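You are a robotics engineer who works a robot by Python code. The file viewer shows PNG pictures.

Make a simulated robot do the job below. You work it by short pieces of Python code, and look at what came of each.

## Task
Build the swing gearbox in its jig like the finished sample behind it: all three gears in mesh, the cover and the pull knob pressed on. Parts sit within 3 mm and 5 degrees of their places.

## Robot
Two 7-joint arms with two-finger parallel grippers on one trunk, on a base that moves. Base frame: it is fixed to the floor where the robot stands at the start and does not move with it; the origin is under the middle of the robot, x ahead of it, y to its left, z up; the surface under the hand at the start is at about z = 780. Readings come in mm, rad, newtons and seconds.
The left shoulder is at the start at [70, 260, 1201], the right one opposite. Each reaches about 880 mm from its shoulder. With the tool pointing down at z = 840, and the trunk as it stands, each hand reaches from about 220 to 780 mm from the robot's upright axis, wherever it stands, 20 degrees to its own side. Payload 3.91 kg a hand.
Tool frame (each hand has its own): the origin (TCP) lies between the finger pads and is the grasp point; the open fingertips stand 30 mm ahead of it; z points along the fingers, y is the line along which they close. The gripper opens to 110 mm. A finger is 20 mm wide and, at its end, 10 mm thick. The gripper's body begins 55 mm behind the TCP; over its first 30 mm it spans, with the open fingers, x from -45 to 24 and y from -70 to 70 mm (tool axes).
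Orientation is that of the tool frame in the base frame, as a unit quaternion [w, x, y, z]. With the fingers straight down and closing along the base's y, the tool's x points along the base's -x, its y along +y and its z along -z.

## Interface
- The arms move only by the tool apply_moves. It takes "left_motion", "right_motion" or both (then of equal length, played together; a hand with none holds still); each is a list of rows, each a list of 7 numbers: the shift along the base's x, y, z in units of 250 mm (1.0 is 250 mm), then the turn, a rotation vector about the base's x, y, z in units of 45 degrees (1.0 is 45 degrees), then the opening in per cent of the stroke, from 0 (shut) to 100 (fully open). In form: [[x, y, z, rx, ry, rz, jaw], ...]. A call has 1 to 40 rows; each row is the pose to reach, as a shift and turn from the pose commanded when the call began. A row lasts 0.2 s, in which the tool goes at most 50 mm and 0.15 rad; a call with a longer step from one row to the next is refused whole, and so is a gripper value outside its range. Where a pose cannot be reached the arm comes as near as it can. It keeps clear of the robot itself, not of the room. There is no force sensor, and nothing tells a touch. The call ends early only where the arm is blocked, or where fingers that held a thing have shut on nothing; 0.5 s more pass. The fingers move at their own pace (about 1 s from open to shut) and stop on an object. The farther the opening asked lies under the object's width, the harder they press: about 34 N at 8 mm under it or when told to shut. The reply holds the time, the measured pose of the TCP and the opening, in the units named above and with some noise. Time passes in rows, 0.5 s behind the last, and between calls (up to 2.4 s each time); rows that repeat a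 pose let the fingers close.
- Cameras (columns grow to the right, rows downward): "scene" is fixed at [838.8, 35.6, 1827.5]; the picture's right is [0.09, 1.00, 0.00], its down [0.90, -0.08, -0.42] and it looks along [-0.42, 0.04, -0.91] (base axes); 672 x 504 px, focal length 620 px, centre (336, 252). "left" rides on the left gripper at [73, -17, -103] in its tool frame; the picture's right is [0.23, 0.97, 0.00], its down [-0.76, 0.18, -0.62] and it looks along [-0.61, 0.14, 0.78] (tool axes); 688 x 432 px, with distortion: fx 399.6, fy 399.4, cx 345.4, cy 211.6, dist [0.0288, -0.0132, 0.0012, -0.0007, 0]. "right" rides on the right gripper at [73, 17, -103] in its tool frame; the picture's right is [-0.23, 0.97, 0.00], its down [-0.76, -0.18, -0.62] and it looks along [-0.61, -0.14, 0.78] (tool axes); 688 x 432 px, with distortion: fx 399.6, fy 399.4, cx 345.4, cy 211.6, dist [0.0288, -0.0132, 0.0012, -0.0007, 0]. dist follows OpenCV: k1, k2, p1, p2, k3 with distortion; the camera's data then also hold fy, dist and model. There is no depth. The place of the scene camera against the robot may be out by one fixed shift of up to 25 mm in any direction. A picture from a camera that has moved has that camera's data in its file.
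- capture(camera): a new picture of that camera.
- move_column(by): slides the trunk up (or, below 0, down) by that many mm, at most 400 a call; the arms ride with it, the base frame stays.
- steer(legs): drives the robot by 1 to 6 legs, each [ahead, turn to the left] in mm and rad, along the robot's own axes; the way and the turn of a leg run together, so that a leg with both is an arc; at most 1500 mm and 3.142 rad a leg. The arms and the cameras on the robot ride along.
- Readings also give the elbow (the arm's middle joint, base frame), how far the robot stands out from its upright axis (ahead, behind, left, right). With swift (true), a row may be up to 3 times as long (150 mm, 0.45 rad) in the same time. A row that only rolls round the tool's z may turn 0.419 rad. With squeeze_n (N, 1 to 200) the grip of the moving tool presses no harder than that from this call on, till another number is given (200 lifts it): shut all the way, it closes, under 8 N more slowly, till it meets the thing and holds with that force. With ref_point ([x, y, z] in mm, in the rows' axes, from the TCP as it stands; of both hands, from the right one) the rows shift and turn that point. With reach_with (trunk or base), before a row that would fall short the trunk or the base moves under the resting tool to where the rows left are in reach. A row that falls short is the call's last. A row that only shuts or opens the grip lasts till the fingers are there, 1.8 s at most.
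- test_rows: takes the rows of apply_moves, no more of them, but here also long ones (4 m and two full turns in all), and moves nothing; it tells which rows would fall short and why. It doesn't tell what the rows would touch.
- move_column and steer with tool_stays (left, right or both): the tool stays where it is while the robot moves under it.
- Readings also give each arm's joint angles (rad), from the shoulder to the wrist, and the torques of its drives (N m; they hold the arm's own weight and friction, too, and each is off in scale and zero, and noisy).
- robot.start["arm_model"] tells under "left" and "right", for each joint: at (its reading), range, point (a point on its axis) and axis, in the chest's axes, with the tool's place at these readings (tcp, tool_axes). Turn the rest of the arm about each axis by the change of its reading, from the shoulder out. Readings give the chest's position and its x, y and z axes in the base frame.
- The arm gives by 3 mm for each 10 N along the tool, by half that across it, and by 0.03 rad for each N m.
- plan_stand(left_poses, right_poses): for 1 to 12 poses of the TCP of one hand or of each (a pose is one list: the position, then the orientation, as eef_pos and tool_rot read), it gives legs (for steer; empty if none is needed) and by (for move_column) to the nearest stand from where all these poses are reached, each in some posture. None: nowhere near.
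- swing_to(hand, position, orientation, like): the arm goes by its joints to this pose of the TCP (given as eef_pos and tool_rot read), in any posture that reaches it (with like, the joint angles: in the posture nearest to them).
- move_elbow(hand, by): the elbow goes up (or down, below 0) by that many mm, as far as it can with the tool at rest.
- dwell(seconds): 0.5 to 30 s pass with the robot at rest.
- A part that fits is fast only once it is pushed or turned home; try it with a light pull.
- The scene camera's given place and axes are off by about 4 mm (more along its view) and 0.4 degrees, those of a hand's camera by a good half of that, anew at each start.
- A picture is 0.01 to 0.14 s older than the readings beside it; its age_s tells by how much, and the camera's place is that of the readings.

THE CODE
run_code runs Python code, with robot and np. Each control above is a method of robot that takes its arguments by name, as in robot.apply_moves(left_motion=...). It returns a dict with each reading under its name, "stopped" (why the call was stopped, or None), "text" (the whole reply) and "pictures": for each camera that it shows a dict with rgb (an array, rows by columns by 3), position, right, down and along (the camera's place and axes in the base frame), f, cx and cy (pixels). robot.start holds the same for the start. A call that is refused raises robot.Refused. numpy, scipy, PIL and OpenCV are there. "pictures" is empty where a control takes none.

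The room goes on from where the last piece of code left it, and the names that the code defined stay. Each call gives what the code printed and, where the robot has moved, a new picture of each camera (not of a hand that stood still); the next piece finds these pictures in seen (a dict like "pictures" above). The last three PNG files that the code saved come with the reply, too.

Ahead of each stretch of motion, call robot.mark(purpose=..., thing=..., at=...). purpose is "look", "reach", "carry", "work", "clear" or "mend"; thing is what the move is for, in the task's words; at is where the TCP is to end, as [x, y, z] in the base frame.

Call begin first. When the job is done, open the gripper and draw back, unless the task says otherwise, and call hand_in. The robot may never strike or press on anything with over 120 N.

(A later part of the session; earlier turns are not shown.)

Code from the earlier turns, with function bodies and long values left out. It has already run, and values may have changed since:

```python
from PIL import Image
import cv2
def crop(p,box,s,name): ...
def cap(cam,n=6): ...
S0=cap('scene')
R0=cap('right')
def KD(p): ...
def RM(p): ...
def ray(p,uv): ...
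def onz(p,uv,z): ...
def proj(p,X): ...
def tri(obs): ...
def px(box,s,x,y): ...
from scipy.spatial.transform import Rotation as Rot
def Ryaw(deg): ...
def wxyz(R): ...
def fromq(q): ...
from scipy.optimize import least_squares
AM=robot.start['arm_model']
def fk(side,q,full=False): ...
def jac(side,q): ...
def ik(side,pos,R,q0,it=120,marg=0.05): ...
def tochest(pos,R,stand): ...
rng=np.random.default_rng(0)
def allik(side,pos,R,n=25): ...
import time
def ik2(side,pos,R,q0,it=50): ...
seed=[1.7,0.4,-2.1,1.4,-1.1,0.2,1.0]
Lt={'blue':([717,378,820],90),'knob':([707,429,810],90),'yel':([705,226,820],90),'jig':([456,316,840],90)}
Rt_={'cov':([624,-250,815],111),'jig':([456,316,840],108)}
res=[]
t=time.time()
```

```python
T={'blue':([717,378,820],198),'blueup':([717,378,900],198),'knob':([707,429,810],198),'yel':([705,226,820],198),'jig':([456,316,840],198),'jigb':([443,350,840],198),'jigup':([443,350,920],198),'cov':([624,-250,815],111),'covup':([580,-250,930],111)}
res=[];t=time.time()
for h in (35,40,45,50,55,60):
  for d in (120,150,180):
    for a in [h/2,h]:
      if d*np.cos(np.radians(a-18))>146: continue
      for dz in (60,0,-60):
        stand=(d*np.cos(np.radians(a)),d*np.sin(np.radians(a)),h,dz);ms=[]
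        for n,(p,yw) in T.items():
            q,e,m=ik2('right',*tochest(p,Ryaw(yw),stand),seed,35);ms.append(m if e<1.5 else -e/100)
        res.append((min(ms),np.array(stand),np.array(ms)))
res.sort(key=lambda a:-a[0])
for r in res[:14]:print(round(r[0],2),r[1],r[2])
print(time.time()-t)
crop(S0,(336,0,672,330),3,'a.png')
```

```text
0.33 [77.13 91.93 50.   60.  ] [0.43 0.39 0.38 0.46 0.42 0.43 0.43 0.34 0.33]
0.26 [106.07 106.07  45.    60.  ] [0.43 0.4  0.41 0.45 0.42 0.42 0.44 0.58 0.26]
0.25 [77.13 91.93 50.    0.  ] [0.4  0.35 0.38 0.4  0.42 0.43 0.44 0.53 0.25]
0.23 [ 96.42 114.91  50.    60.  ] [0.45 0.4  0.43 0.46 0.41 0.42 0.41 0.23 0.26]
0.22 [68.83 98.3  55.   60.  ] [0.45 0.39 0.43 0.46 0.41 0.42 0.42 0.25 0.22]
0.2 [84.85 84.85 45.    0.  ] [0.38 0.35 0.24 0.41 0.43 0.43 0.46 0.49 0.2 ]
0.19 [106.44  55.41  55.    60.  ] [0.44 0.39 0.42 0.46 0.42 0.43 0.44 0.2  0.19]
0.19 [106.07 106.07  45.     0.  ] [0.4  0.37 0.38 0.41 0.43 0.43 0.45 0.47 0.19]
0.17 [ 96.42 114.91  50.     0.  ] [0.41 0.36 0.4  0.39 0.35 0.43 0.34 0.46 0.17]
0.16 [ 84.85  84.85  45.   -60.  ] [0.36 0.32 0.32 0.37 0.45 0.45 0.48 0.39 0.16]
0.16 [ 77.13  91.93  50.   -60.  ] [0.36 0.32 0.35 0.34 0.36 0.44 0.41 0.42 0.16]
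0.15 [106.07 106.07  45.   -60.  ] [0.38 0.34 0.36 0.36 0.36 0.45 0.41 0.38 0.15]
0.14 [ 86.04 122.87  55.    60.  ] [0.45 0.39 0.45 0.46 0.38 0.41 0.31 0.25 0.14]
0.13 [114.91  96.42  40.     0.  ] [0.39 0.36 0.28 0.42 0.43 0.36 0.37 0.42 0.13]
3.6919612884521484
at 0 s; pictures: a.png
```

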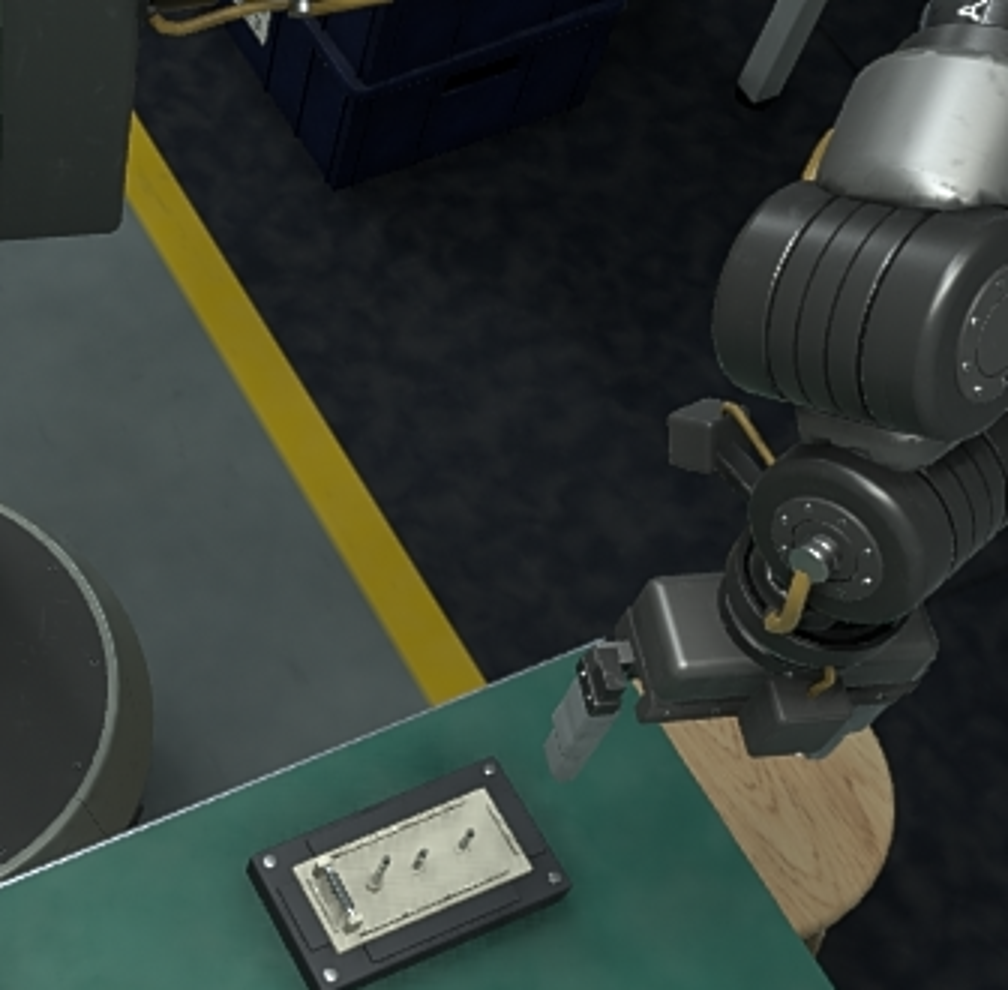

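```python
robot.mark(purpose='reach',thing='blue gear',at=[717,378,825])
r=robot.steer(legs=[[0,0.84],[125,0]]);print(r['text'])
```

```text
time: 3.6
left_eef_pos: [122.7, 721.3, 1087.1]
left_tool_rot: [0.001, -0.403, 0.915, 0.001]
left_width: 110.2
left_joint angles: [-0.642, 2.461, 0.52, 1.862, -1.035, 0.546, 2.529]
left_joint torques: [9.84, 9.98, 6.21, -5.75, 0.02, -0.28, 0.15]
left_elbow: [-93.3, 623.3, 1427.7]
right_eef_pos: [392.1, 423.8, 1135.9]
right_tool_rot: [0.001, -0.403, 0.915, 0.0]
right_width: 109.8
right_joint angles: [2.231, 0.016, -1.808, 1.696, -1.255, 0.627, -3.011]
right_joint torques: [19.09, 2.6, 6.41, -4.85, 0.12, 0.14, 0.11]
right_elbow: [506.5, 207.2, 1430.6]
trunk travel left (down, up): [-712.0, 228.0]
robot x, y, heading: [87.3, 92.7, 0.824]
stands out: [543.0, 284.0, 570.0, 323.0]
chest position: [81.5, 88.9, 1201.8]
chest axes: [[0.6759, 0.737, 0.0028], [-0.737, 0.6759, -0.0002], [-0.002, -0.0019, 1.0]]
at 4 s; pictures: scene, right, left
```

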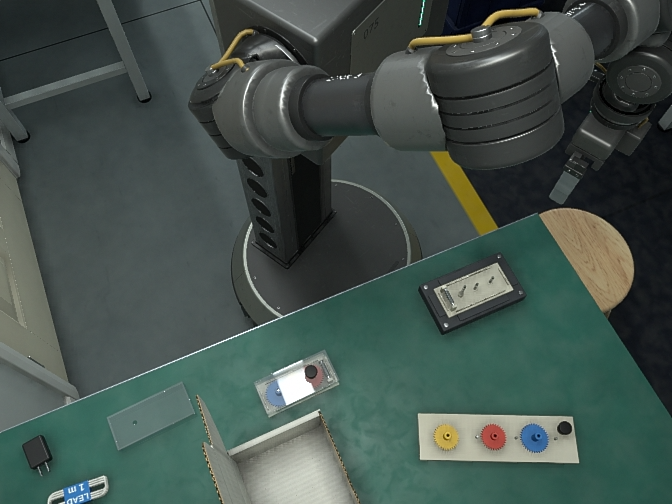

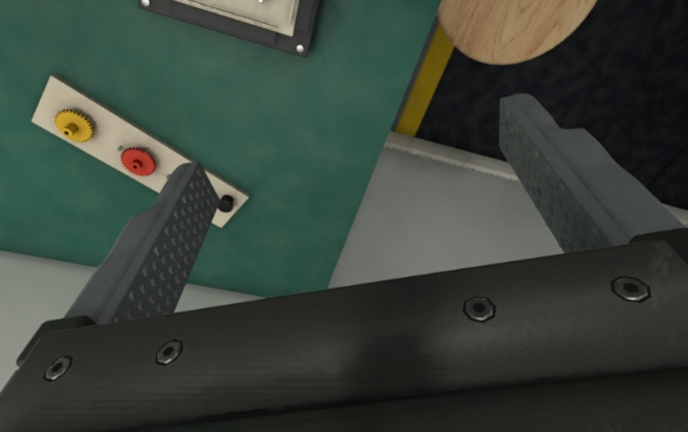

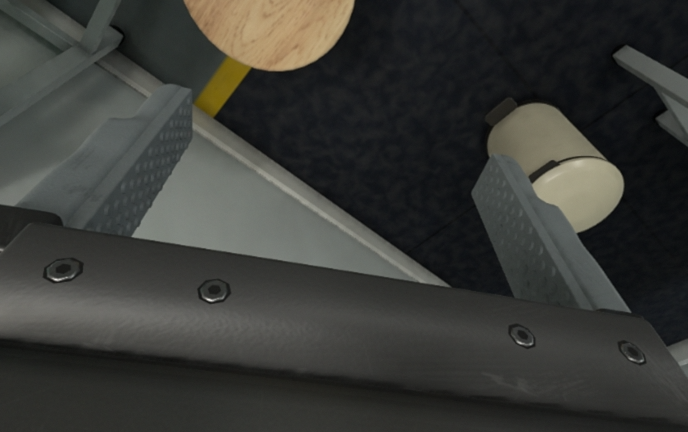

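```python
R1=cap('right');S1=cap('scene')
class St: pass
st=St();st.p=np.array(r['right_eef_pos'],float);st.R=Ryaw(47.5);st.jaw=100.;st.last=r
LOG=[]
def rows_to(wps,v=35,w=0.13,ease=True):
    """wps: list of (pos, yaw-or-Rotation, jaw). steps under v mm and w rad"""
    rows=[];p0=st.p.copy();R0_=st.R;j0=st.jaw;acc=np.zeros(3)
    segs=[]
    for p,R,j in wps:
        p=p0 if p is None else np.array(p,float);R=R0_ if R is None else (R if isinstance(R,Rot) else Ryaw(R));j=j0 if j is None else j
        rv=(R*R0_.inv()).as_rotvec();L=max(np.linalg.norm(p-p0)/v,np.linalg.norm(rv)/w,1e-6)
        n=int(np.ceil(L))
        for i in range(1,n+1):
            s=i/n;Ri=Rot.from_rotvec(rv*s)*R0_;x=(Ri*st.R.inv()).as_rotvec()
            rows.append(list((p0+(p-p0)*s-st.p)/250)+list(x/(np.pi/4))+[j0+(j-j0)*s])
        p0,R0_,j0=p,R,j
    return [[float(x) for x in r_] for r_ in rows],(p0,R0_,j0)
def go(wps,v=35,w=0.13,quiet=False,**kw):
    rows,end=rows_to(wps,v,w)
    r=robot.apply_moves(right_motion=rows,**kw)
    st.p,st.R,st.jaw=end;st.last=r
    e=np.array(r['right_eef_pos'])-st.p;er=(fromq(r['right_tool_rot'])*st.R.inv()).as_rotvec()
    LOG.append((st.p.copy(),st.R,r))
    if r['stopped'] or not quiet: print('stop:',r['stopped'],'t',r['time'],'cmd',st.p,'err',e,'rot mrad',er*1000,'w',r['right_width'],'q',np.array(r['right_joint angles']),'tau',np.array(r['right_joint torques']),'chest',r['chest position'][2])
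    return r
rows,_=rows_to([([500,395,1020],-40,60),([610,385,960],-100,40),([717,378,900],-100,40),([717,378,820],-100,40),([707,429,810],-100,40)],v=100,w=0.4)
print(robot.test_rows(right_motion=rows)['text'])
crop(R1,(20,65,260,235),5,'a.png')
```

```text
every row is in reach
at 4 s; pictures: scene, a.png
```

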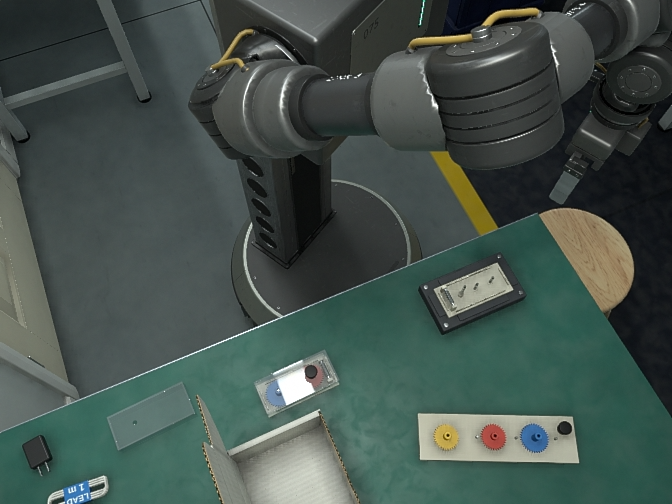

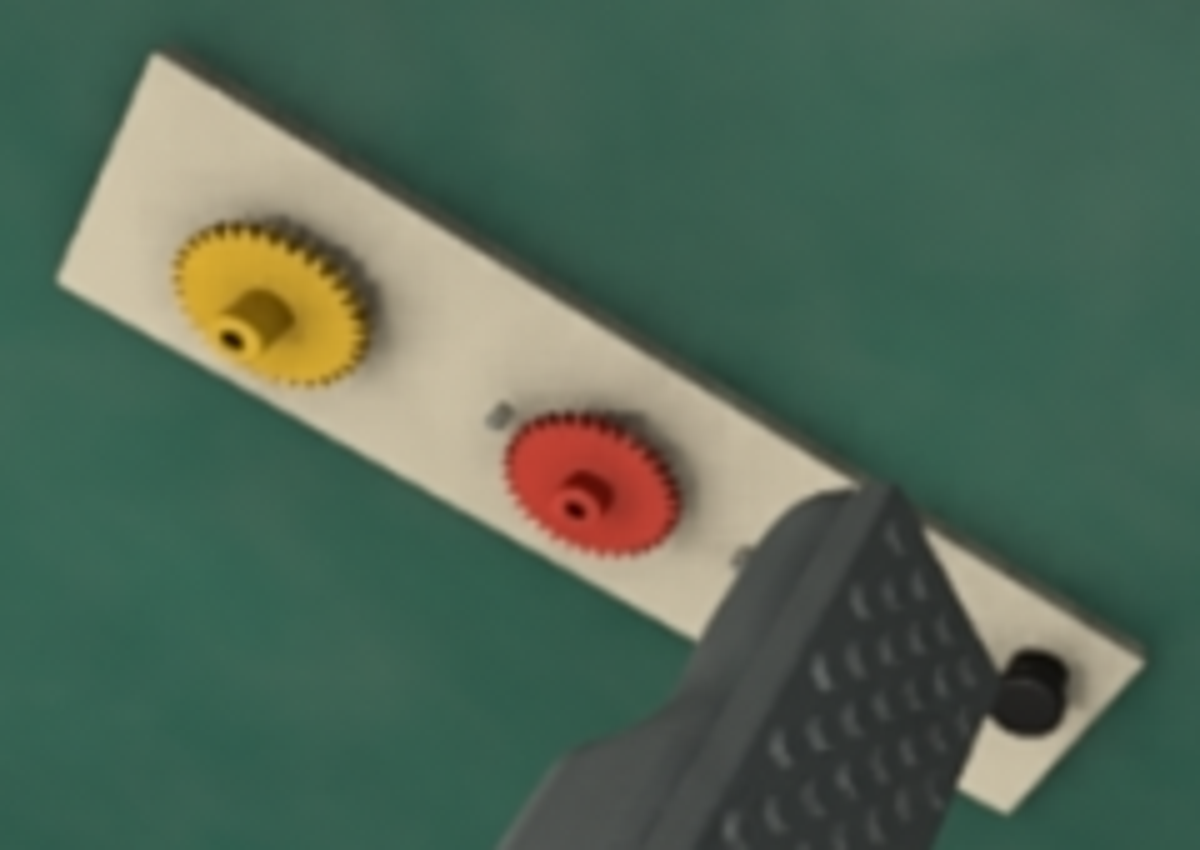

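```python
V={}
def view(name,n=6):
    p=cap('right',n);p['cmd']=(st.p.copy(),st.R);p['read']=st.last;V[name]=p;return p
R1['cmd']=(st.p.copy(),st.R);R1['read']=st.last;V['v0']=R1
r=go([([500,395,1010],-45,32)]);p=view('v1')
print(p['position'],r['pictures']['right']['position'] if r['pictures'] else None, st.p+st.R.apply([73,17,-103]))
crop(p,(0,0,688,330),2,'a.png')
```

```text
stop: None t 6.7 cmd [ 500.  395. 1010.] err [ 2.5  3.3 -1.3] rot mrad [-4.78  4.14 -0.49] w 34.6 q [ 1.96  0.23 -1.93  1.76 -1.23  0.33 -1.57] tau [23.26 -1.55  7.3  -3.25  0.02  0.2  -0.01] chest 1202.5
[ 462.5  461.  1111.5] None [ 460.4   458.64 1113.  ]
at 7 s; pictures: scene, right, a.png
```

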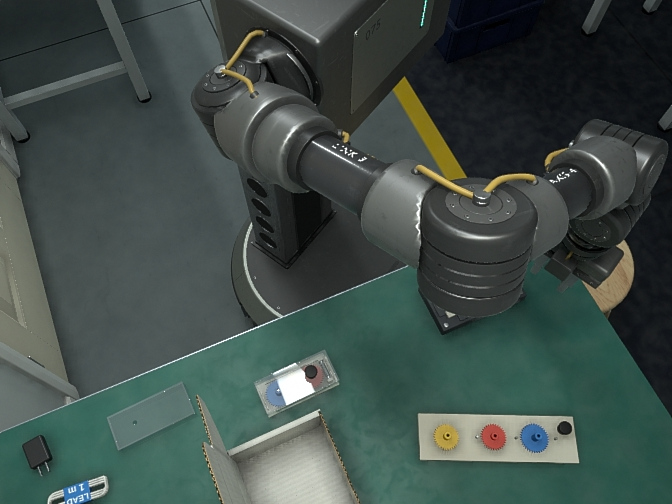

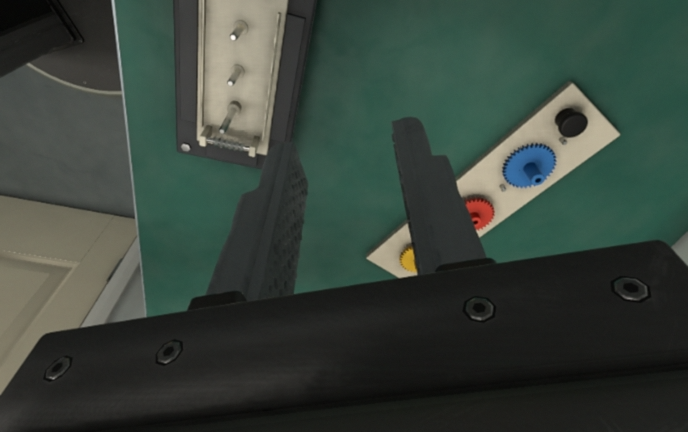

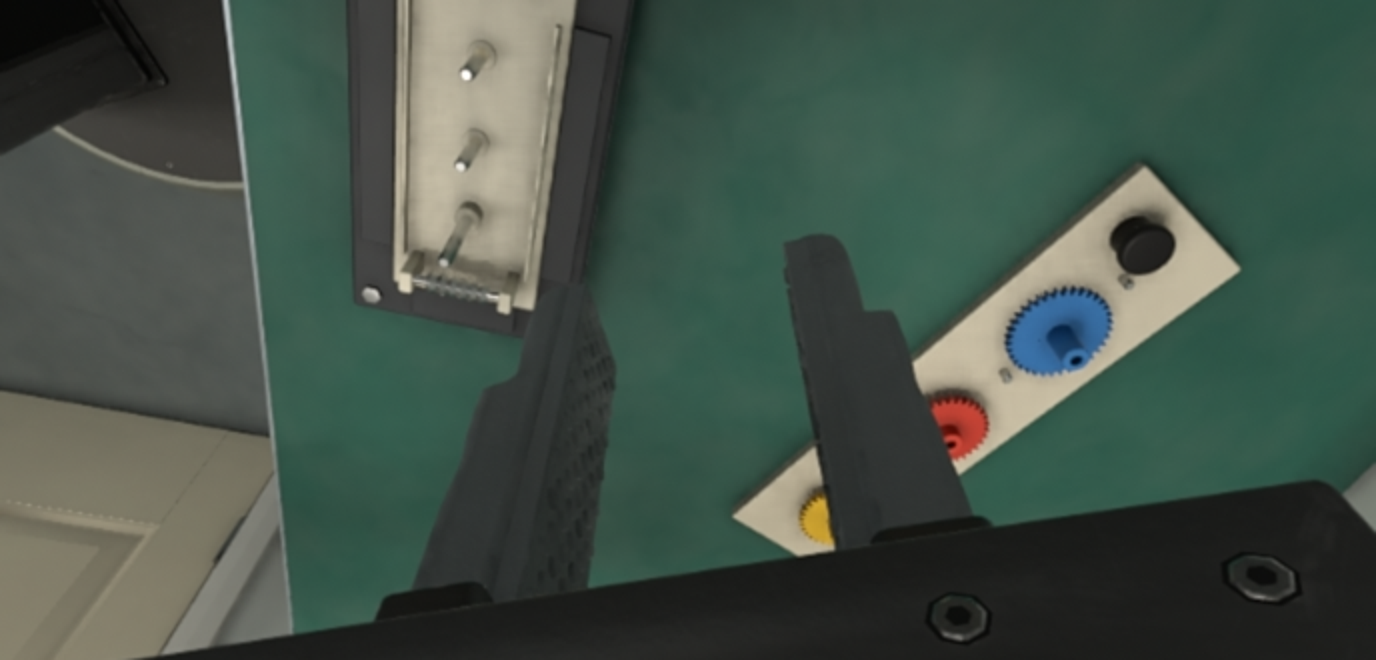

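```python
Rct=np.array(R0['right']),np.array(R0['down']),np.array(R0['along'])
# nominal camera axes in tool frame
a_=np.array([-73,-17,0.]);a_/=np.linalg.norm(a_)
rt=np.array([-0.2280,0.9737,0]);al=np.array([-0.6070,-0.1421,0.7818]);al/=np.linalg.norm(al);rt-=al*(rt@al);rt/=np.linalg.norm(rt)
Rtc=np.array([rt,np.cross(al,rt),al]).T;ttc=np.array([73.,17,-103])
def toolpose(p):
    Rt=RM(p)@Rtc.T;return p['position']-Rt@ttc,Rot.from_matrix(Rt)
def show(p):
    t,R=toolpose(p);print('cam-derived tcp',t,'err',t-st.p,'rot',(R*st.R.inv()).as_rotvec()*1000)
show(V['v1']);show(seen['right']);p=view('v1');show(p)
crop(p,(165,0,325,180),6,'a.png')
r=go([([610,390,950],-100,32)])
```

```text
cam-derived tcp [ 501.82  397.03 1008.6 ] err [ 1.82  2.03 -1.4 ] rot [-3.84  3.67  1.62]
cam-derived tcp [ 501.82  397.03 1008.6 ] err [ 1.82  2.03 -1.4 ] rot [-3.84  3.67  1.62]
cam-derived tcp [ 501.82  397.03 1008.6 ] err [ 1.82  2.03 -1.4 ] rot [-3.84  3.67  1.62]
stop: None t 8.8 cmd [610. 390. 950.] err [2.1 2.  0.2] rot mrad [-3.86  4.6  -2.43] w 34.6 q [ 1.81  0.34 -1.98  1.5  -1.26  0.26 -0.99] tau [25.51 -2.96  7.31 -2.77  0.09  0.16  0.07] chest 1201.5
at 9 s; pictures: scene, right, a.png
```

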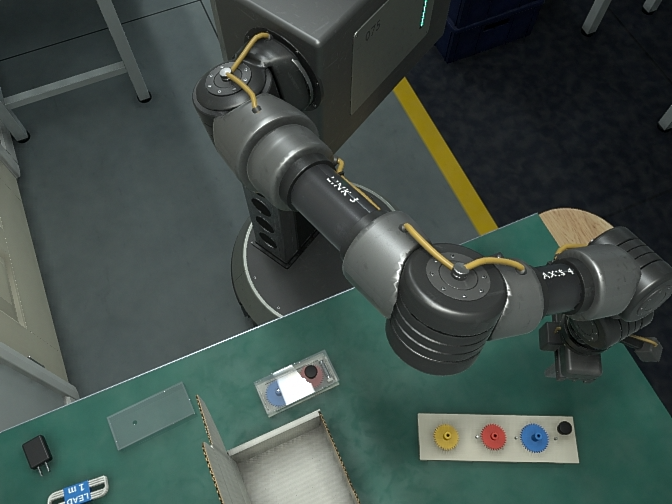

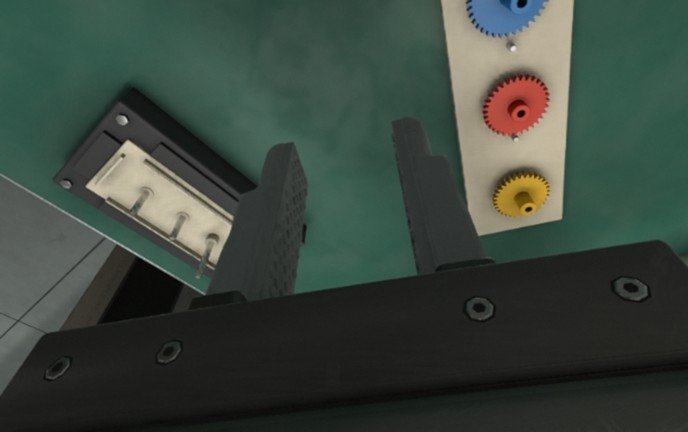

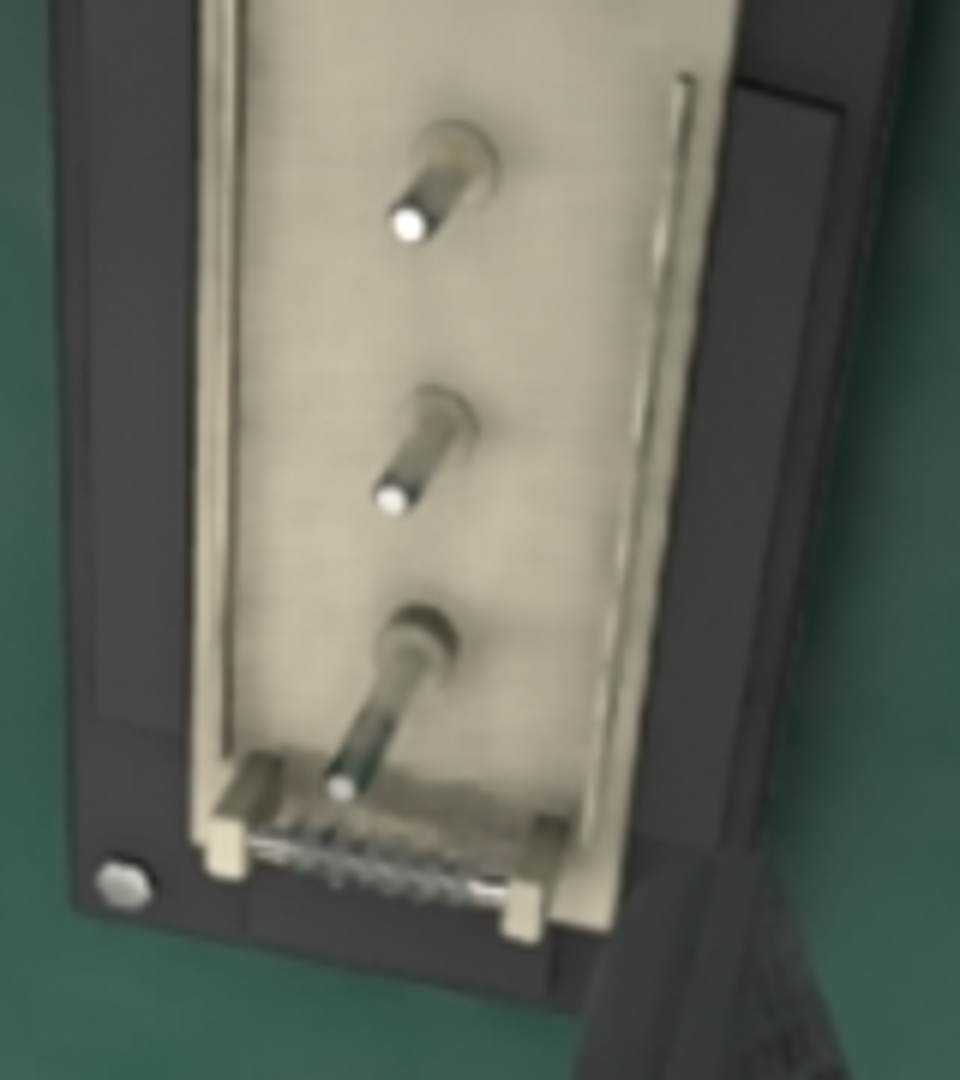

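```python
p=view('v2');show(p)
crop(p,(45,80,245,290),5,'a.png')
crop(p,(430,0,590,240),5,'b.png')
crop(V['v1'],(440,70,630,240),6,'c.png')
```

```text
cam-derived tcp [612.47 391.15 949.23] err [ 2.47  1.15 -0.77] rot [-2.85  4.36  0.56]
at 9 s; pictures: a.png, b.png, c.png
```

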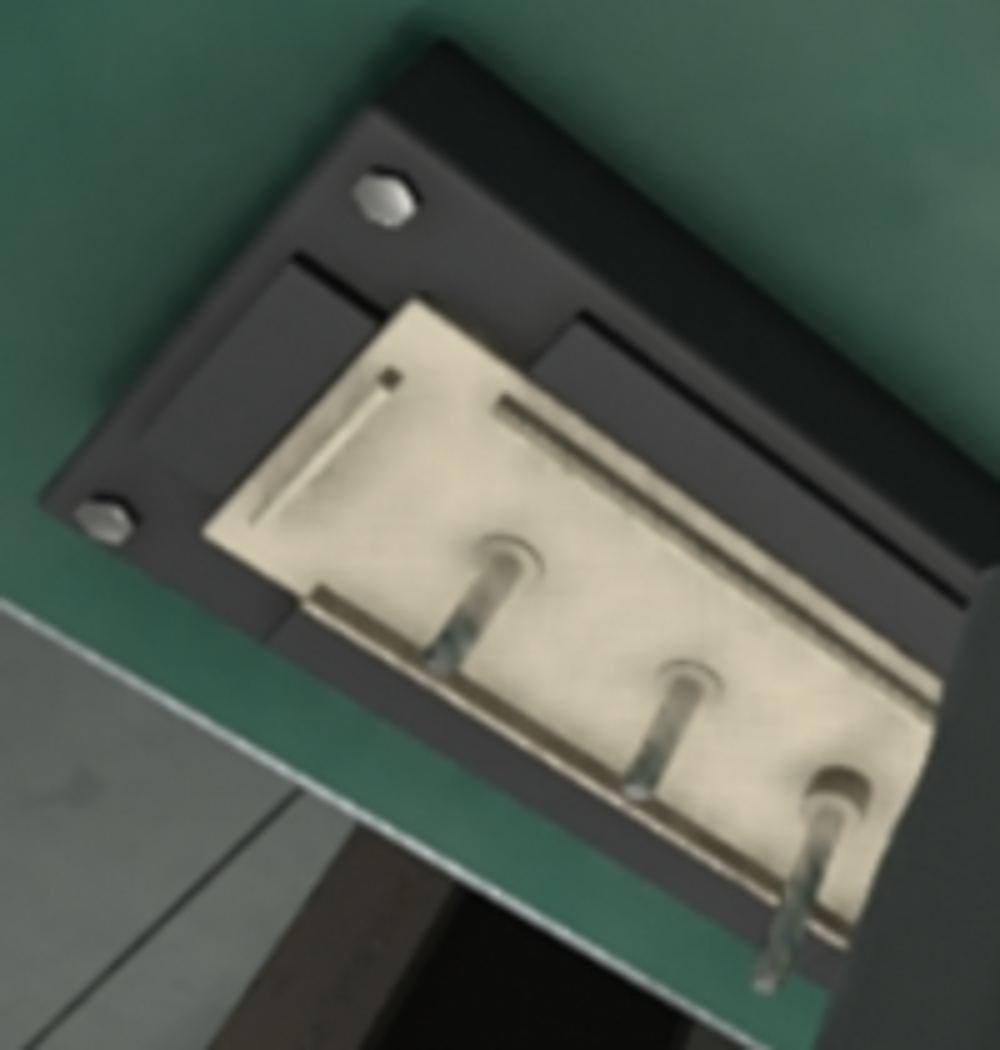

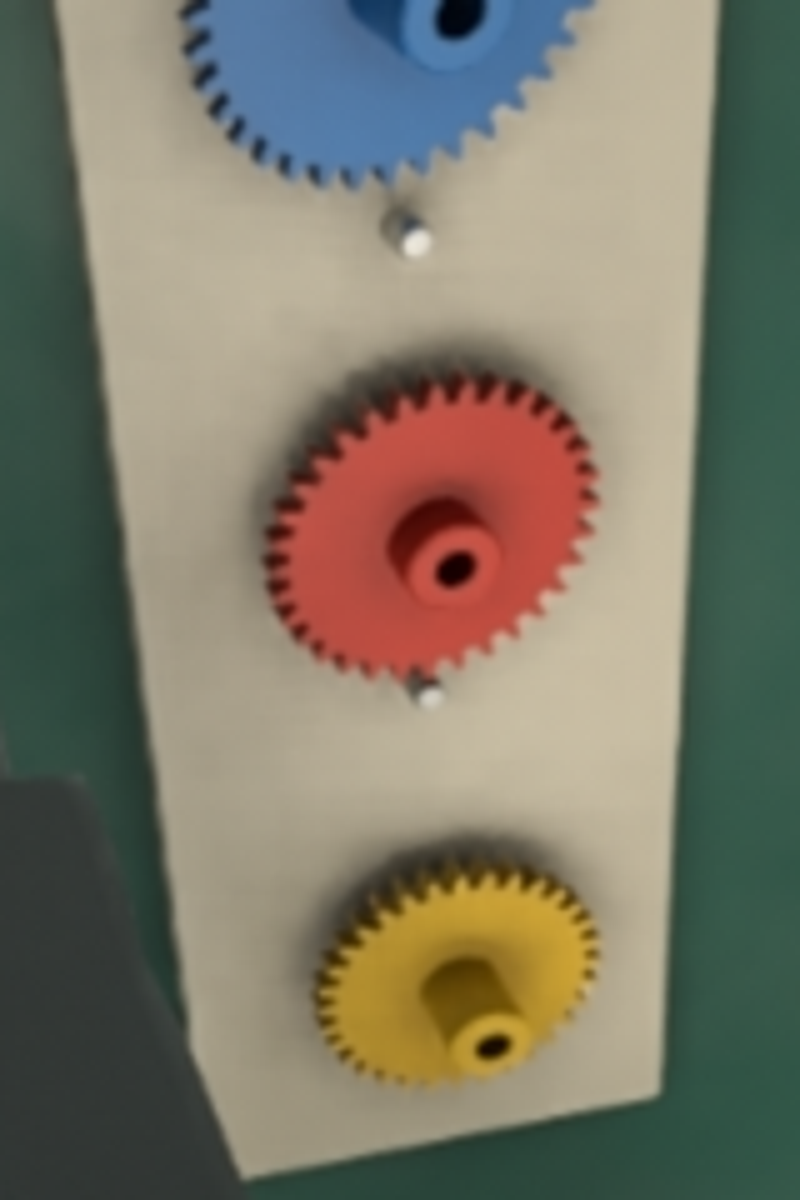

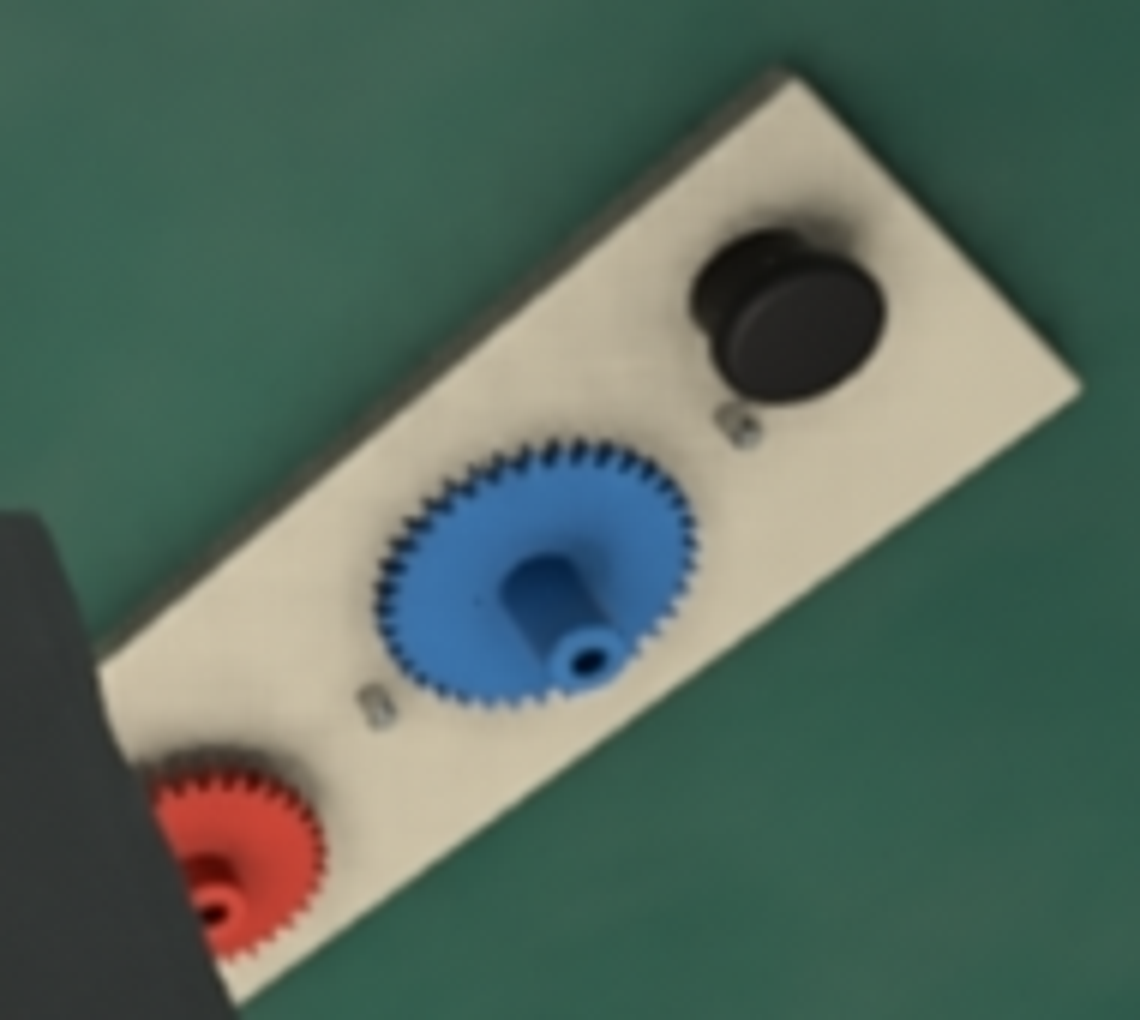

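```python
OBS={}
def add(v,box,s,**pts):
    for k,a in pts.items(): OBS[(v,k)]=np.array(px(box,s,*a))
add('v0',(20,65),5,yel=(233,339),red=(575,509),tA=(155,52),tB=(56,281),tC=(1144,662),tD=(1009,814),pin1=(496,420))
add('v1',(440,70),6,blue=(588,661),red=(212,913),tC=(795,76),tD=(1083,388),pin2=(382,714),pin3=(746,434),knob=(805,335))
add('v1',(0,0),2,tA=(733,516))
add('v1',(165,0),6,sB=(408,225),sY=(391,499),sR=(341,787),scr1=(123,885))
add('v2',(430,0),5,blue=(460,15),red=(455,568),yel=(493,1046),pin2=(416,242),pin1=(429,695),tA=(243,1179),tB=(661,1096))
add('v2',(45,80),5,sB=(438,667),sY=(636,793),sR=(764,987),scr3=(385,200),scr2=(104,523),h3=(414,299),h2=(203,531))
PT={};CAL={'x':np.zeros(6),'dv':{}}
def corr(p,x,dv=np.zeros(6)):
    q=dict(p);R=RM(p);Rn=cv2.Rodrigues(dv[3:]*1e-3)[0]@R@cv2.Rodrigues(x[3:]*1e-3)[0]
    q['position']=p['position']+R@x[:3]+dv[:3];q['right'],q['down'],q['along']=Rn.T;return q
def C(v): return corr(V[v],CAL['x'],CAL['dv'].get(v,np.zeros(6)))
def bundle(sp=0.3,sr=1.0,spx=0.3,verbose=True):
    from collections import Counter
    cnt=Counter(k for v,k in OBS);names=sorted(k for k in cnt if cnt[k]>=2)
    vs=[v for v in V if any((v,k) in OBS for k in names)]
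    X0=[tri([(C(v),OBS[v,k]) for v in vs if (v,k) in OBS])[0] for k in names]
    idx={v:[i for i,k in enumerate(names) if (v,k) in OBS] for v in vs}
    uv={v:np.array([OBS[v,names[i]] for i in idx[v]]) for v in vs}
    def f(z,det=False):
        x=z[:6];dv=z[6:6+6*len(vs)].reshape(-1,6);X=z[6+6*len(vs):].reshape(-1,3)
        rs=[x[:3]/1.5,x[3:]/3,(dv[:,:3]/sp).ravel(),(dv[:,3:]/sr).ravel()];D={}
        for i,v in enumerate(vs):
            e=proj(corr(V[v],x,dv[i]),X[idx[v]]).reshape(-1,2)-uv[v];D[v]=e;rs.append(e.ravel()/spx)
        return D if det else np.concatenate(rs)
    s=least_squares(f,np.r_[CAL['x'],np.zeros(6*len(vs)),np.ravel(X0)],loss='soft_l1',f_scale=2)
    z=s.x;sd=np.sqrt(np.diag(np.linalg.inv(s.jac.T@s.jac)))
    CAL['x']=z[:6];CAL['dv']={v:z[6+6*i:12+6*i] for i,v in enumerate(vs)}
    X=z[6+6*len(vs):].reshape(-1,3);SD=sd[6+6*len(vs):].reshape(-1,3)
    for i,k in enumerate(names):PT[k]=X[i]
    print('handeye',z[:6],'sd',sd[:6],'cost',round(s.cost,1))
    D=f(z,True)
    if verbose:
        for v in vs:print(v,CAL['dv'][v],'rms',np.sqrt((D[v]**2).mean()).round(2),[(names[i],e.round(1).tolist()) for i,e in zip(idx[v],D[v]) if np.linalg.norm(e)>0.7])
        for i,k in enumerate(names):print(k,X[i],SD[i],cnt[k])
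bundle()
```

```text
handeye [ 0.42 -0.26 -0.23  3.41 -1.71  0.12] sd [0.81 1.2  1.31 2.02 2.15 2.29] cost 25.3
v0 [-0.06 -0.04  0.   -0.25  0.4  -0.2 ] rms 0.44 [('tA', [-1.5, 0.1])]
v1 [ 0.14 -0.02  0.02 -0.46 -0.52  0.49] rms 0.19 []
v2 [-0.07  0.06 -0.02  0.63  0.11 -0.41] rms 0.42 [('tA', [-1.7, -0.6])]
blue [708.81 382.   816.91] [1.28 0.77 2.8 ] 2
pin1 [698.48 287.43 796.01] [1.19 1.11 2.92] 2
pin2 [705.96 352.07 797.18] [1.24 0.83 2.94] 2
red [701.38 313.92 809.99] [1.21 0.94 2.82] 3
sB [437.93 359.04 835.78] [0.79 0.55 2.14] 2
sR [456.49 302.   853.64] [0.72 0.64 2.12] 2
sY [447.58 329.24 835.55] [0.76 0.58 2.18] 2
tA [654.77 195.06 784.61] [1.24 1.51 2.81] 3
tB [724.55 188.98 788.37] [1.39 1.59 2.85] 2
tC [680.33 454.82 790.43] [3.28 0.83 5.73] 2
tD [751.84 446.12 792.77] [4.38 0.93 5.74] 2
yel [694.34 236.11 814.88] [1.15 1.3  2.65] 2
at 9 s; pictures: none, as the robot has not moved
```

```python
del OBS['v2','tA'];bundle()
# re-base my bookkeeping of the commanded pose on what is measured
st.p=st.p+np.array([2.3,1.4,-1.0]);st.R=Rot.from_rotvec(np.array([-3.2,4.0,0.8])*1e-3)*st.R
robot.mark(purpose='reach',thing='blue gear',at=[709,382,832])
r=go([([PT['blue'][0],PT['blue'][1],885],-110,32)]);p=view('v3');show(p)
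crop(p,(230,0,490,260),4,'a.png')
```

```text
handeye [-0.18 -0.29 -0.23  3.15 -0.56  0.6 ] sd [0.78 1.19 1.31 1.8  2.09 2.29] cost 4.5
v0 [-0.03 -0.02 -0.02 -0.16  0.18  0.01] rms 0.13 []
v1 [ 0.05 -0.03  0.04 -0.1  -0.09  0.04] rms 0.12 []
v2 [-0.02  0.05 -0.02  0.19 -0.08 -0.14] rms 0.11 []
blue [708.8  381.81 816.53] [1.25 0.76 2.7 ] 2
pin1 [698.28 287.73 796.64] [1.17 1.09 2.83] 2
pin2 [705.99 351.79 796.75] [1.21 0.81 2.82] 2
red [701.22 313.91 810.12] [1.19 0.91 2.72] 3
sB [437.47 358.79 835.35] [0.74 0.55 2.09] 2
sR [456.05 301.69 853.28] [0.67 0.64 2.07] 2
sY [447.14 328.95 835.14] [0.71 0.58 2.12] 2
tA [651.03 198.47 788.74] [1.29 1.56 3.07] 2
tB [724.32 189.56 789.15] [1.36 1.53 2.75] 2
tC [678.62 454.75 792.64] [3.21 0.81 5.52] 2
tD [749.8  446.1  794.89] [4.27 0.91 5.52] 2
yel [694.14 236.52 815.51] [1.13 1.25 2.57] 2
stop: None t 10.1 cmd [708.8  381.81 885.  ] err [-2.    0.89  1.6 ] rot mrad [-0.98 -5.57  3.65] w 34.6 q [ 1.68  0.36 -2.08  1.15 -1.18  0.28 -1.15] tau [27.45 -1.89  6.48 -3.02  0.12  0.15  0.09] chest 1201.9
cam-derived tcp [708.56 380.34 887.2 ] err [-0.25 -1.47  2.2 ] rot [-0.57 -5.91  2.99]
at 10 s; pictures: scene, right, a.png
```

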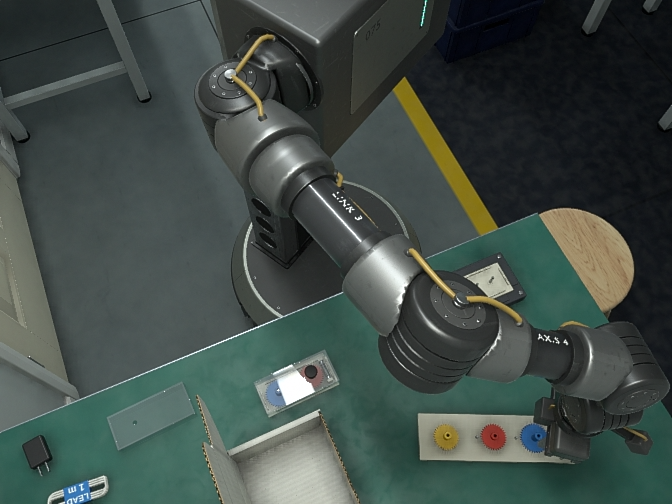

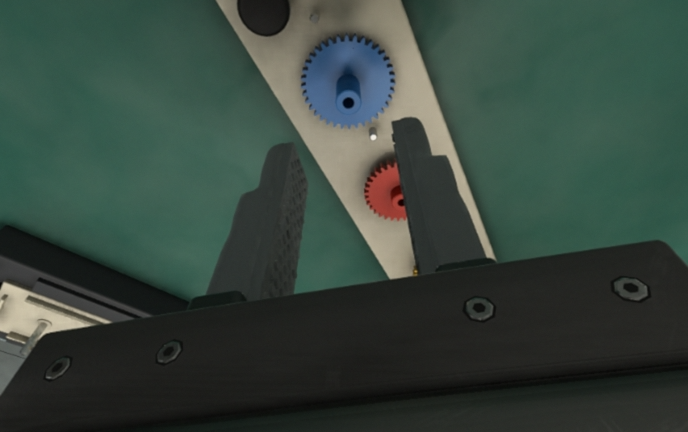

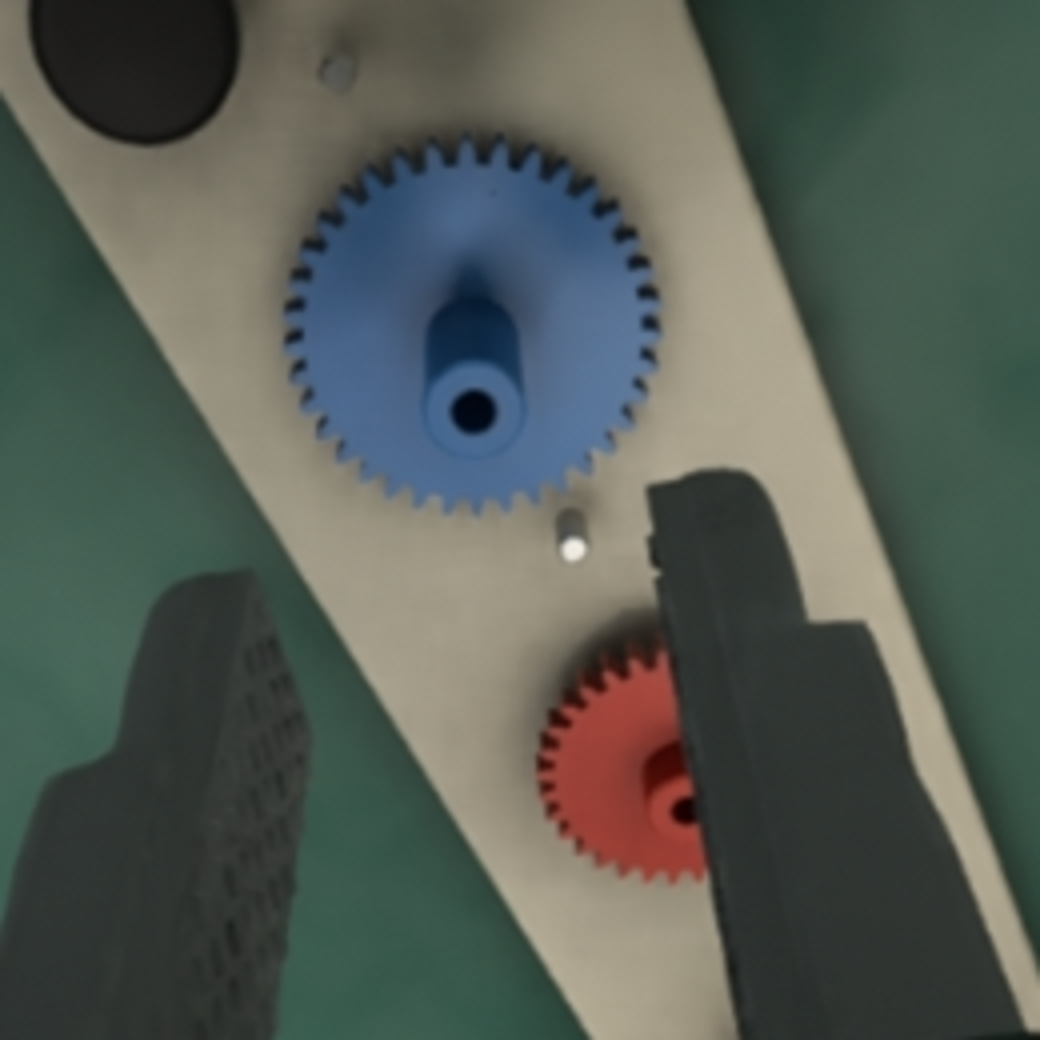

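```python
from scipy import ndimage as ndi
from scipy.optimize import minimize
def blob(p,uv,rad,dark=True):
    g=p['rgb'].astype(float).max(2) if dark else -p['rgb'].astype(float).mean(2)
    u,v=uv
    for _ in range(4):
        yy,xx=np.mgrid[-rad:rad+.01:.2,-rad:rad+.01:.2];rr=np.hypot(xx,yy)
        s=ndi.map_coordinates(g,[yy+v,xx+u],order=3,mode='nearest')
        lo=s[rr<rad*.6].min();hi=np.percentile(s[(rr>rad*.8)&(rr<=rad)],50)
        m=(s<(lo+hi)/2)&(rr<=rad);lab,n=ndi.label(m);k=lab[np.unravel_index(np.argmin(np.where(rr<rad*.6,s,1e9)),s.shape)];m=lab==k
        u+=xx[m].mean();v+=yy[m].mean()
    return np.array([u,v]),np.sqrt(m.sum()*.04/np.pi)
add('v3',(230,0),4,blue=(473,412),pin2=(573,549),pin3=(339,73))
for (v,k) in list(OBS):
    if k in('blue','red','yel') and (v,k)!=('v2','blue'):
        d=np.linalg.norm(V[v]['position']-PT[k]);c,rr=blob(V[v],OBS[v,k],4.2*400/d);print(v,k,c-OBS[v,k],rr*d/400);OBS[v,k]=c
bundle()
def wheel(p,c,z,Ns,r0,r1,ch,sector=None,srch=3):
    g=p['rgb'].astype(float)@np.array(ch,float)
    th=np.linspace(0,2*np.pi,720,endpoint=False)
    if sector is not None: th=np.radians(np.arange(sector[0],sector[1],.5))
    rs=np.linspace(r0,r1,4)
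    def prof(xy):
        X=np.stack([xy[0]+rs[:,None]*np.cos(th),xy[1]+rs[:,None]*np.sin(th),np.full((4,len(th)),z)],-1)
        uv=proj(p,X.reshape(-1,3));s=ndi.map_coordinates(g,[uv[:,1],uv[:,0]],order=1,mode='nearest').reshape(4,-1).mean(0)
        s=s-ndi.gaussian_filter1d(s,15,mode='wrap' if sector is None else 'reflect');return s
    best=max((abs((s*np.exp(-1j*N*th)).mean()),N,dx,dy) for dx in np.arange(-srch,srch+.1,.5) for dy in np.arange(-srch,srch+.1,.5) for s in [prof((c[0]+dx,c[1]+dy))] for N in Ns)
    N=best[1];x0=np.array([c[0]+best[2],c[1]+best[3]])
    o=minimize(lambda xy:-abs((prof(xy)*np.exp(-1j*N*th)).mean()),x0,method='Nelder-Mead',options=dict(initial_simplex=[x0,x0+[.3,0],x0+[0,.3]],xatol=.005))
    a=(prof(o.x)*np.exp(-1j*N*th)).mean()
    return dict(N=N,xy=o.x,uv=proj(p,[*o.x,z]),amp=round(abs(a),1),phase=round(np.degrees(-np.angle(a)/N)%(360/N),2))
def rect(p,c,z,half,s,name=None):
    yy,xx=np.mgrid[-half[0]:half[0]:1/s,-half[1]:half[1]:1/s]
    uv=proj(p,np.stack([c[0]+yy,c[1]+xx,np.full(xx.shape,z)],-1).reshape(-1,3)).reshape(*xx.shape,2).astype(np.float32)
    im=cv2.remap(p['rgb'],uv[...,0],uv[...,1],cv2.INTER_CUBIC)
    if name:Image.fromarray(im).save(name)
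    return im
c3=C('v3');print(np.linalg.norm(onz(c3,px((230,0),4,283,325),794)-onz(c3,px((230,0),4,663,325),794)),np.linalg.norm(onz(c3,px((230,0),4,421,410),816)-onz(c3,px((230,0),4,527,410),816)))
for v in('v1','v3'):
    w=wheel(C(v),PT['blue'],794,range(34,44),20.3,21.5,[-1,0,1]);print(w);OBS[v,'blueW']=w['uv']
for k,z,ch in(('red',801,[1,-.5,-.5]),('yel',799,[.5,.5,-1])):
  for v in('v0','v2'):
    w=wheel(C(v),PT[k],z,range(30,40),18,19.3,ch);print(k,w);OBS[v,k+'W']=w['uv']
for k in('blueW','redW','yelW'):print(k,tri([(C(v),OBS[v,k]) for v in V if (v,k) in OBS]))
```

```text
v0 yel [-0.14  0.26] 2.4040535574378827
v0 red [0.13 0.28] 2.193033401931337
v1 blue [0.17 0.25] 2.232901985116288
v1 red [-5.06  1.94] 2.0966446024814487
v2 red [0.17 0.27] 2.5604951937893103
v2 yel [0.05 0.24] 2.233979918929959
v3 blue [ 0.25 -0.04] 2.5896233600650715
handeye [-0.2  -1.24 -0.99  5.74 -2.69  4.72] sd [0.82 1.29 1.4  2.   2.16 2.38] cost 43.3
v0 [-0.1  -0.08 -0.03 -0.35  0.36 -0.45] rms 0.26 []
v1 [ 0.17 -0.02 -0.02  0.01 -0.03  0.59] rms 0.76 [('pin2', [-0.0, 1.2]), ('red', [2.7, -1.5])]
v2 [-0.04 -0.15  0.18 -0.86 -0.18 -0.54] rms 0.23 [('red', [0.2, 0.8])]
v3 [-0.03  0.26 -0.12  0.8  -0.04 -0.09] rms 0.14 []
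blue [710.35 381.6  813.24] [0.66 0.71 1.98] 3
pin1 [699.97 283.73 789.76] [0.79 1.09 2.67] 2
pin2 [706.93 351.47 794.51] [0.63 0.69 2.04] 3
pin3 [715.1 416.4 793.4] [0.7  0.77 2.08] 2
red [703.12 309.97 803.51] [0.86 1.09 2.8 ] 3
sB [436.18 360.1  833.29] [0.66 0.67 1.96] 2
sR [454.67 302.57 851.4 ] [0.61 0.66 1.93] 2
sY [445.79 330.02 833.07] [0.63 0.65 1.97] 2
tA [654.97 191.57 777.83] [1.49 1.86 3.6 ] 2
tB [725.77 184.1  783.05] [0.92 1.49 2.57] 2
tC [692.82 455.33 770.42] [4.3  0.79 6.89] 2
tD [768.38 445.88 772.85] [5.58 0.89 6.77] 2
yel [695.11 232.1  810.31] [0.76 1.23 2.44] 2
47.0689097485485 12.067721189568829
{'N': 35, 'xy': array([709.32, 383.25]), 'uv': array([530.29, 166.56]), 'amp': np.float64(0.9), 'phase': np.float64(7.01)}
{'N': 34, 'xy': array([709.25, 382.1 ]), 'uv': array([345.19,  87.54]), 'amp': np.float64(4.7), 'phase': np.float64(8.35)}
red {'N': 30, 'xy': array([698.28, 311.02]), 'uv': array([137.49, 162.6 ]), 'amp': np.float64(0.2), 'phase': np.float64(2.32)}
red {'N': 30, 'xy': array([703.18, 315.08]), 'uv': array([518.56, 105.86]), 'amp': np.float64(3.6), 'phase': np.float64(0.55)}
yel {'N': 31, 'xy': array([691.83, 232.49]), 'uv': array([ 72.32, 126.08]), 'amp': np.float64(0.4), 'phase': np.float64(5.26)}
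yel {'N': 30, 'xy': array([695.93, 236.55]), 'uv': array([523.38, 195.68]), 'amp': np.float64(1.5), 'phase': np.float64(1.0)}
blueW (array([709.29, 382.75, 794.25]), [0.55, 0.55])
redW (array([705.39, 309.82, 792.33]), [0.19, 0.19])
yelW (array([697.45, 230.25, 792.04]), [0.1, 0.1])
at 10 s; pictures: none, as the robot has not moved
```

```python
add('v1',(440,70),6,red=(213,914.5))
for k in list(OBS):
    if k[1].endswith('W'):del OBS[k]
bundle(verbose=False)
for v in('v1','v3'):
    w=wheel(C(v),PT['blue'],794,range(33,41),22,23.3,[-1,0,1],srch=4);print(w);OBS[v,'blueW']=w['uv']
for k,z,ch in(('red',801,[1,-.5,-.5]),('yel',801,[.5,.5,-1])):
  for v in('v0','v2'):
    w=wheel(C(v),PT[k],z,range(29,36),19.5,20.8,ch,srch=4);print(k,w);OBS[v,k+'W']=w['uv']
for k in('blueW','redW','yelW'):print(k,tri([(C(v),OBS[v,k]) for v in V if (v,k) in OBS]),PT[k[:-1]])
Image.fromarray(np.hstack([rect(C('v3'),PT['blue'],794,(28,28),8),rect(C('v2'),PT['red'],801,(28,28),8),rect(C('v2'),PT['yel'],801,(28,28),8)])).save('a.png')
```

```text
handeye [-0.12 -0.41 -0.38  3.6  -2.21  2.62] sd [0.78 1.16 1.29 1.72 2.05 2.12] cost 10.4
{'N': 36, 'xy': array([709.91, 380.83]), 'uv': array([529.16, 167.09]), 'amp': np.float64(1.4), 'phase': np.float64(8.78)}
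{'N': 36, 'xy': array([709.93, 381.17]), 'uv': array([347.55,  85.11]), 'amp': np.float64(9.6), 'phase': np.float64(8.63)}
red {'N': 32, 'xy': array([700.94, 312.75]), 'uv': array([137.54, 162.51]), 'amp': np.float64(0.2), 'phase': np.float64(1.59)}
red {'N': 32, 'xy': array([701.41, 313.44]), 'uv': array([516.  , 107.43]), 'amp': np.float64(6.0), 'phase': np.float64(1.67)}
yel {'N': 32, 'xy': array([693.39, 235.61]), 'uv': array([ 73.1 , 126.64]), 'amp': np.float64(0.5), 'phase': np.float64(2.03)}
yel {'N': 32, 'xy': array([693.95, 236.39]), 'uv': array([521.24, 196.96]), 'amp': np.float64(2.4), 'phase': np.float64(2.16)}
blueW (array([709.92, 380.98, 793.93]), [0.16, 0.16]) [709.75 380.91 814.88]
redW (array([701.74, 312.68, 799.92]), [0.12, 0.12]) [701.63 312.87 809.37]
yelW (array([694.23, 235.3 , 799.88]), [0.08, 0.08]) [694.26 235.15 814.86]
at 10 s; pictures: a.png
```

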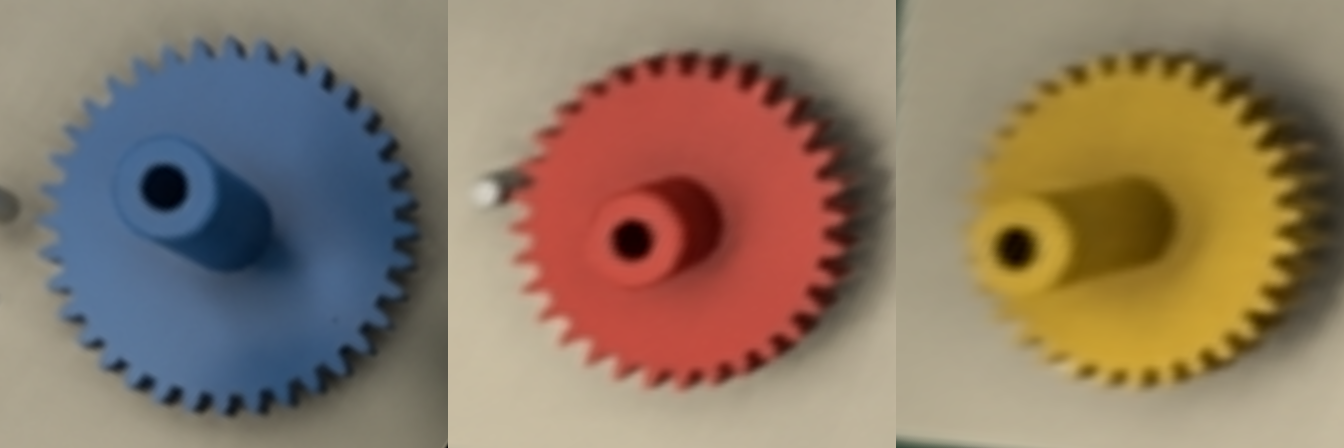

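```python
bundle(verbose=False)
def camT():
    p=dict(V['v3']);p['position']=ttc.copy();p['right'],p['down'],p['along']=Rtc.T
    return corr(p,CAL['x'])
def overlay(p,box,s,pts=(),lines=(),name='a.png',gain=1):
    im=np.array(Image.fromarray(np.clip(p['rgb']*float(gain),0,255).astype(np.uint8)).crop(box).resize((int((box[2]-box[0])*s),int((box[3]-box[1])*s)),Image.BICUBIC))
    f=lambda uv:np.round(((np.array(uv).reshape(-1,2)+.5-box[:2])*s-.5)*16).astype(np.int32)
    for u in (f(pts) if len(pts) else []):cv2.circle(im,tuple(int(a) for a in u),32,(255,0,255),-1,cv2.LINE_AA,4)
    for l in lines:cv2.polylines(im,[f(l)],False,(0,255,255),1,cv2.LINE_AA,4)
    if name:Image.fromarray(im).save(name)
    return im
ct=camT()
def fing(w): return [proj(ct,[[10,s*w/2,0],[10,s*w/2,30],[-10,s*w/2,30],[-10,s*w/2,0]]) for s in(-1,1)]
overlay(V['v3'],(230,100,470,260),5,lines=fing(34.6),name='a.png',gain=1.6)
overlay(V['v0'],(130,80,590,280),3,lines=fing(109.8),name='b.png',gain=1.6)
```

```text
handeye [-0.09 -0.36 -0.33  3.73 -2.17  2.55] sd [0.78 1.15 1.29 1.71 2.03 2.11] cost 11.0
at 10 s; pictures: a.png, b.png
```

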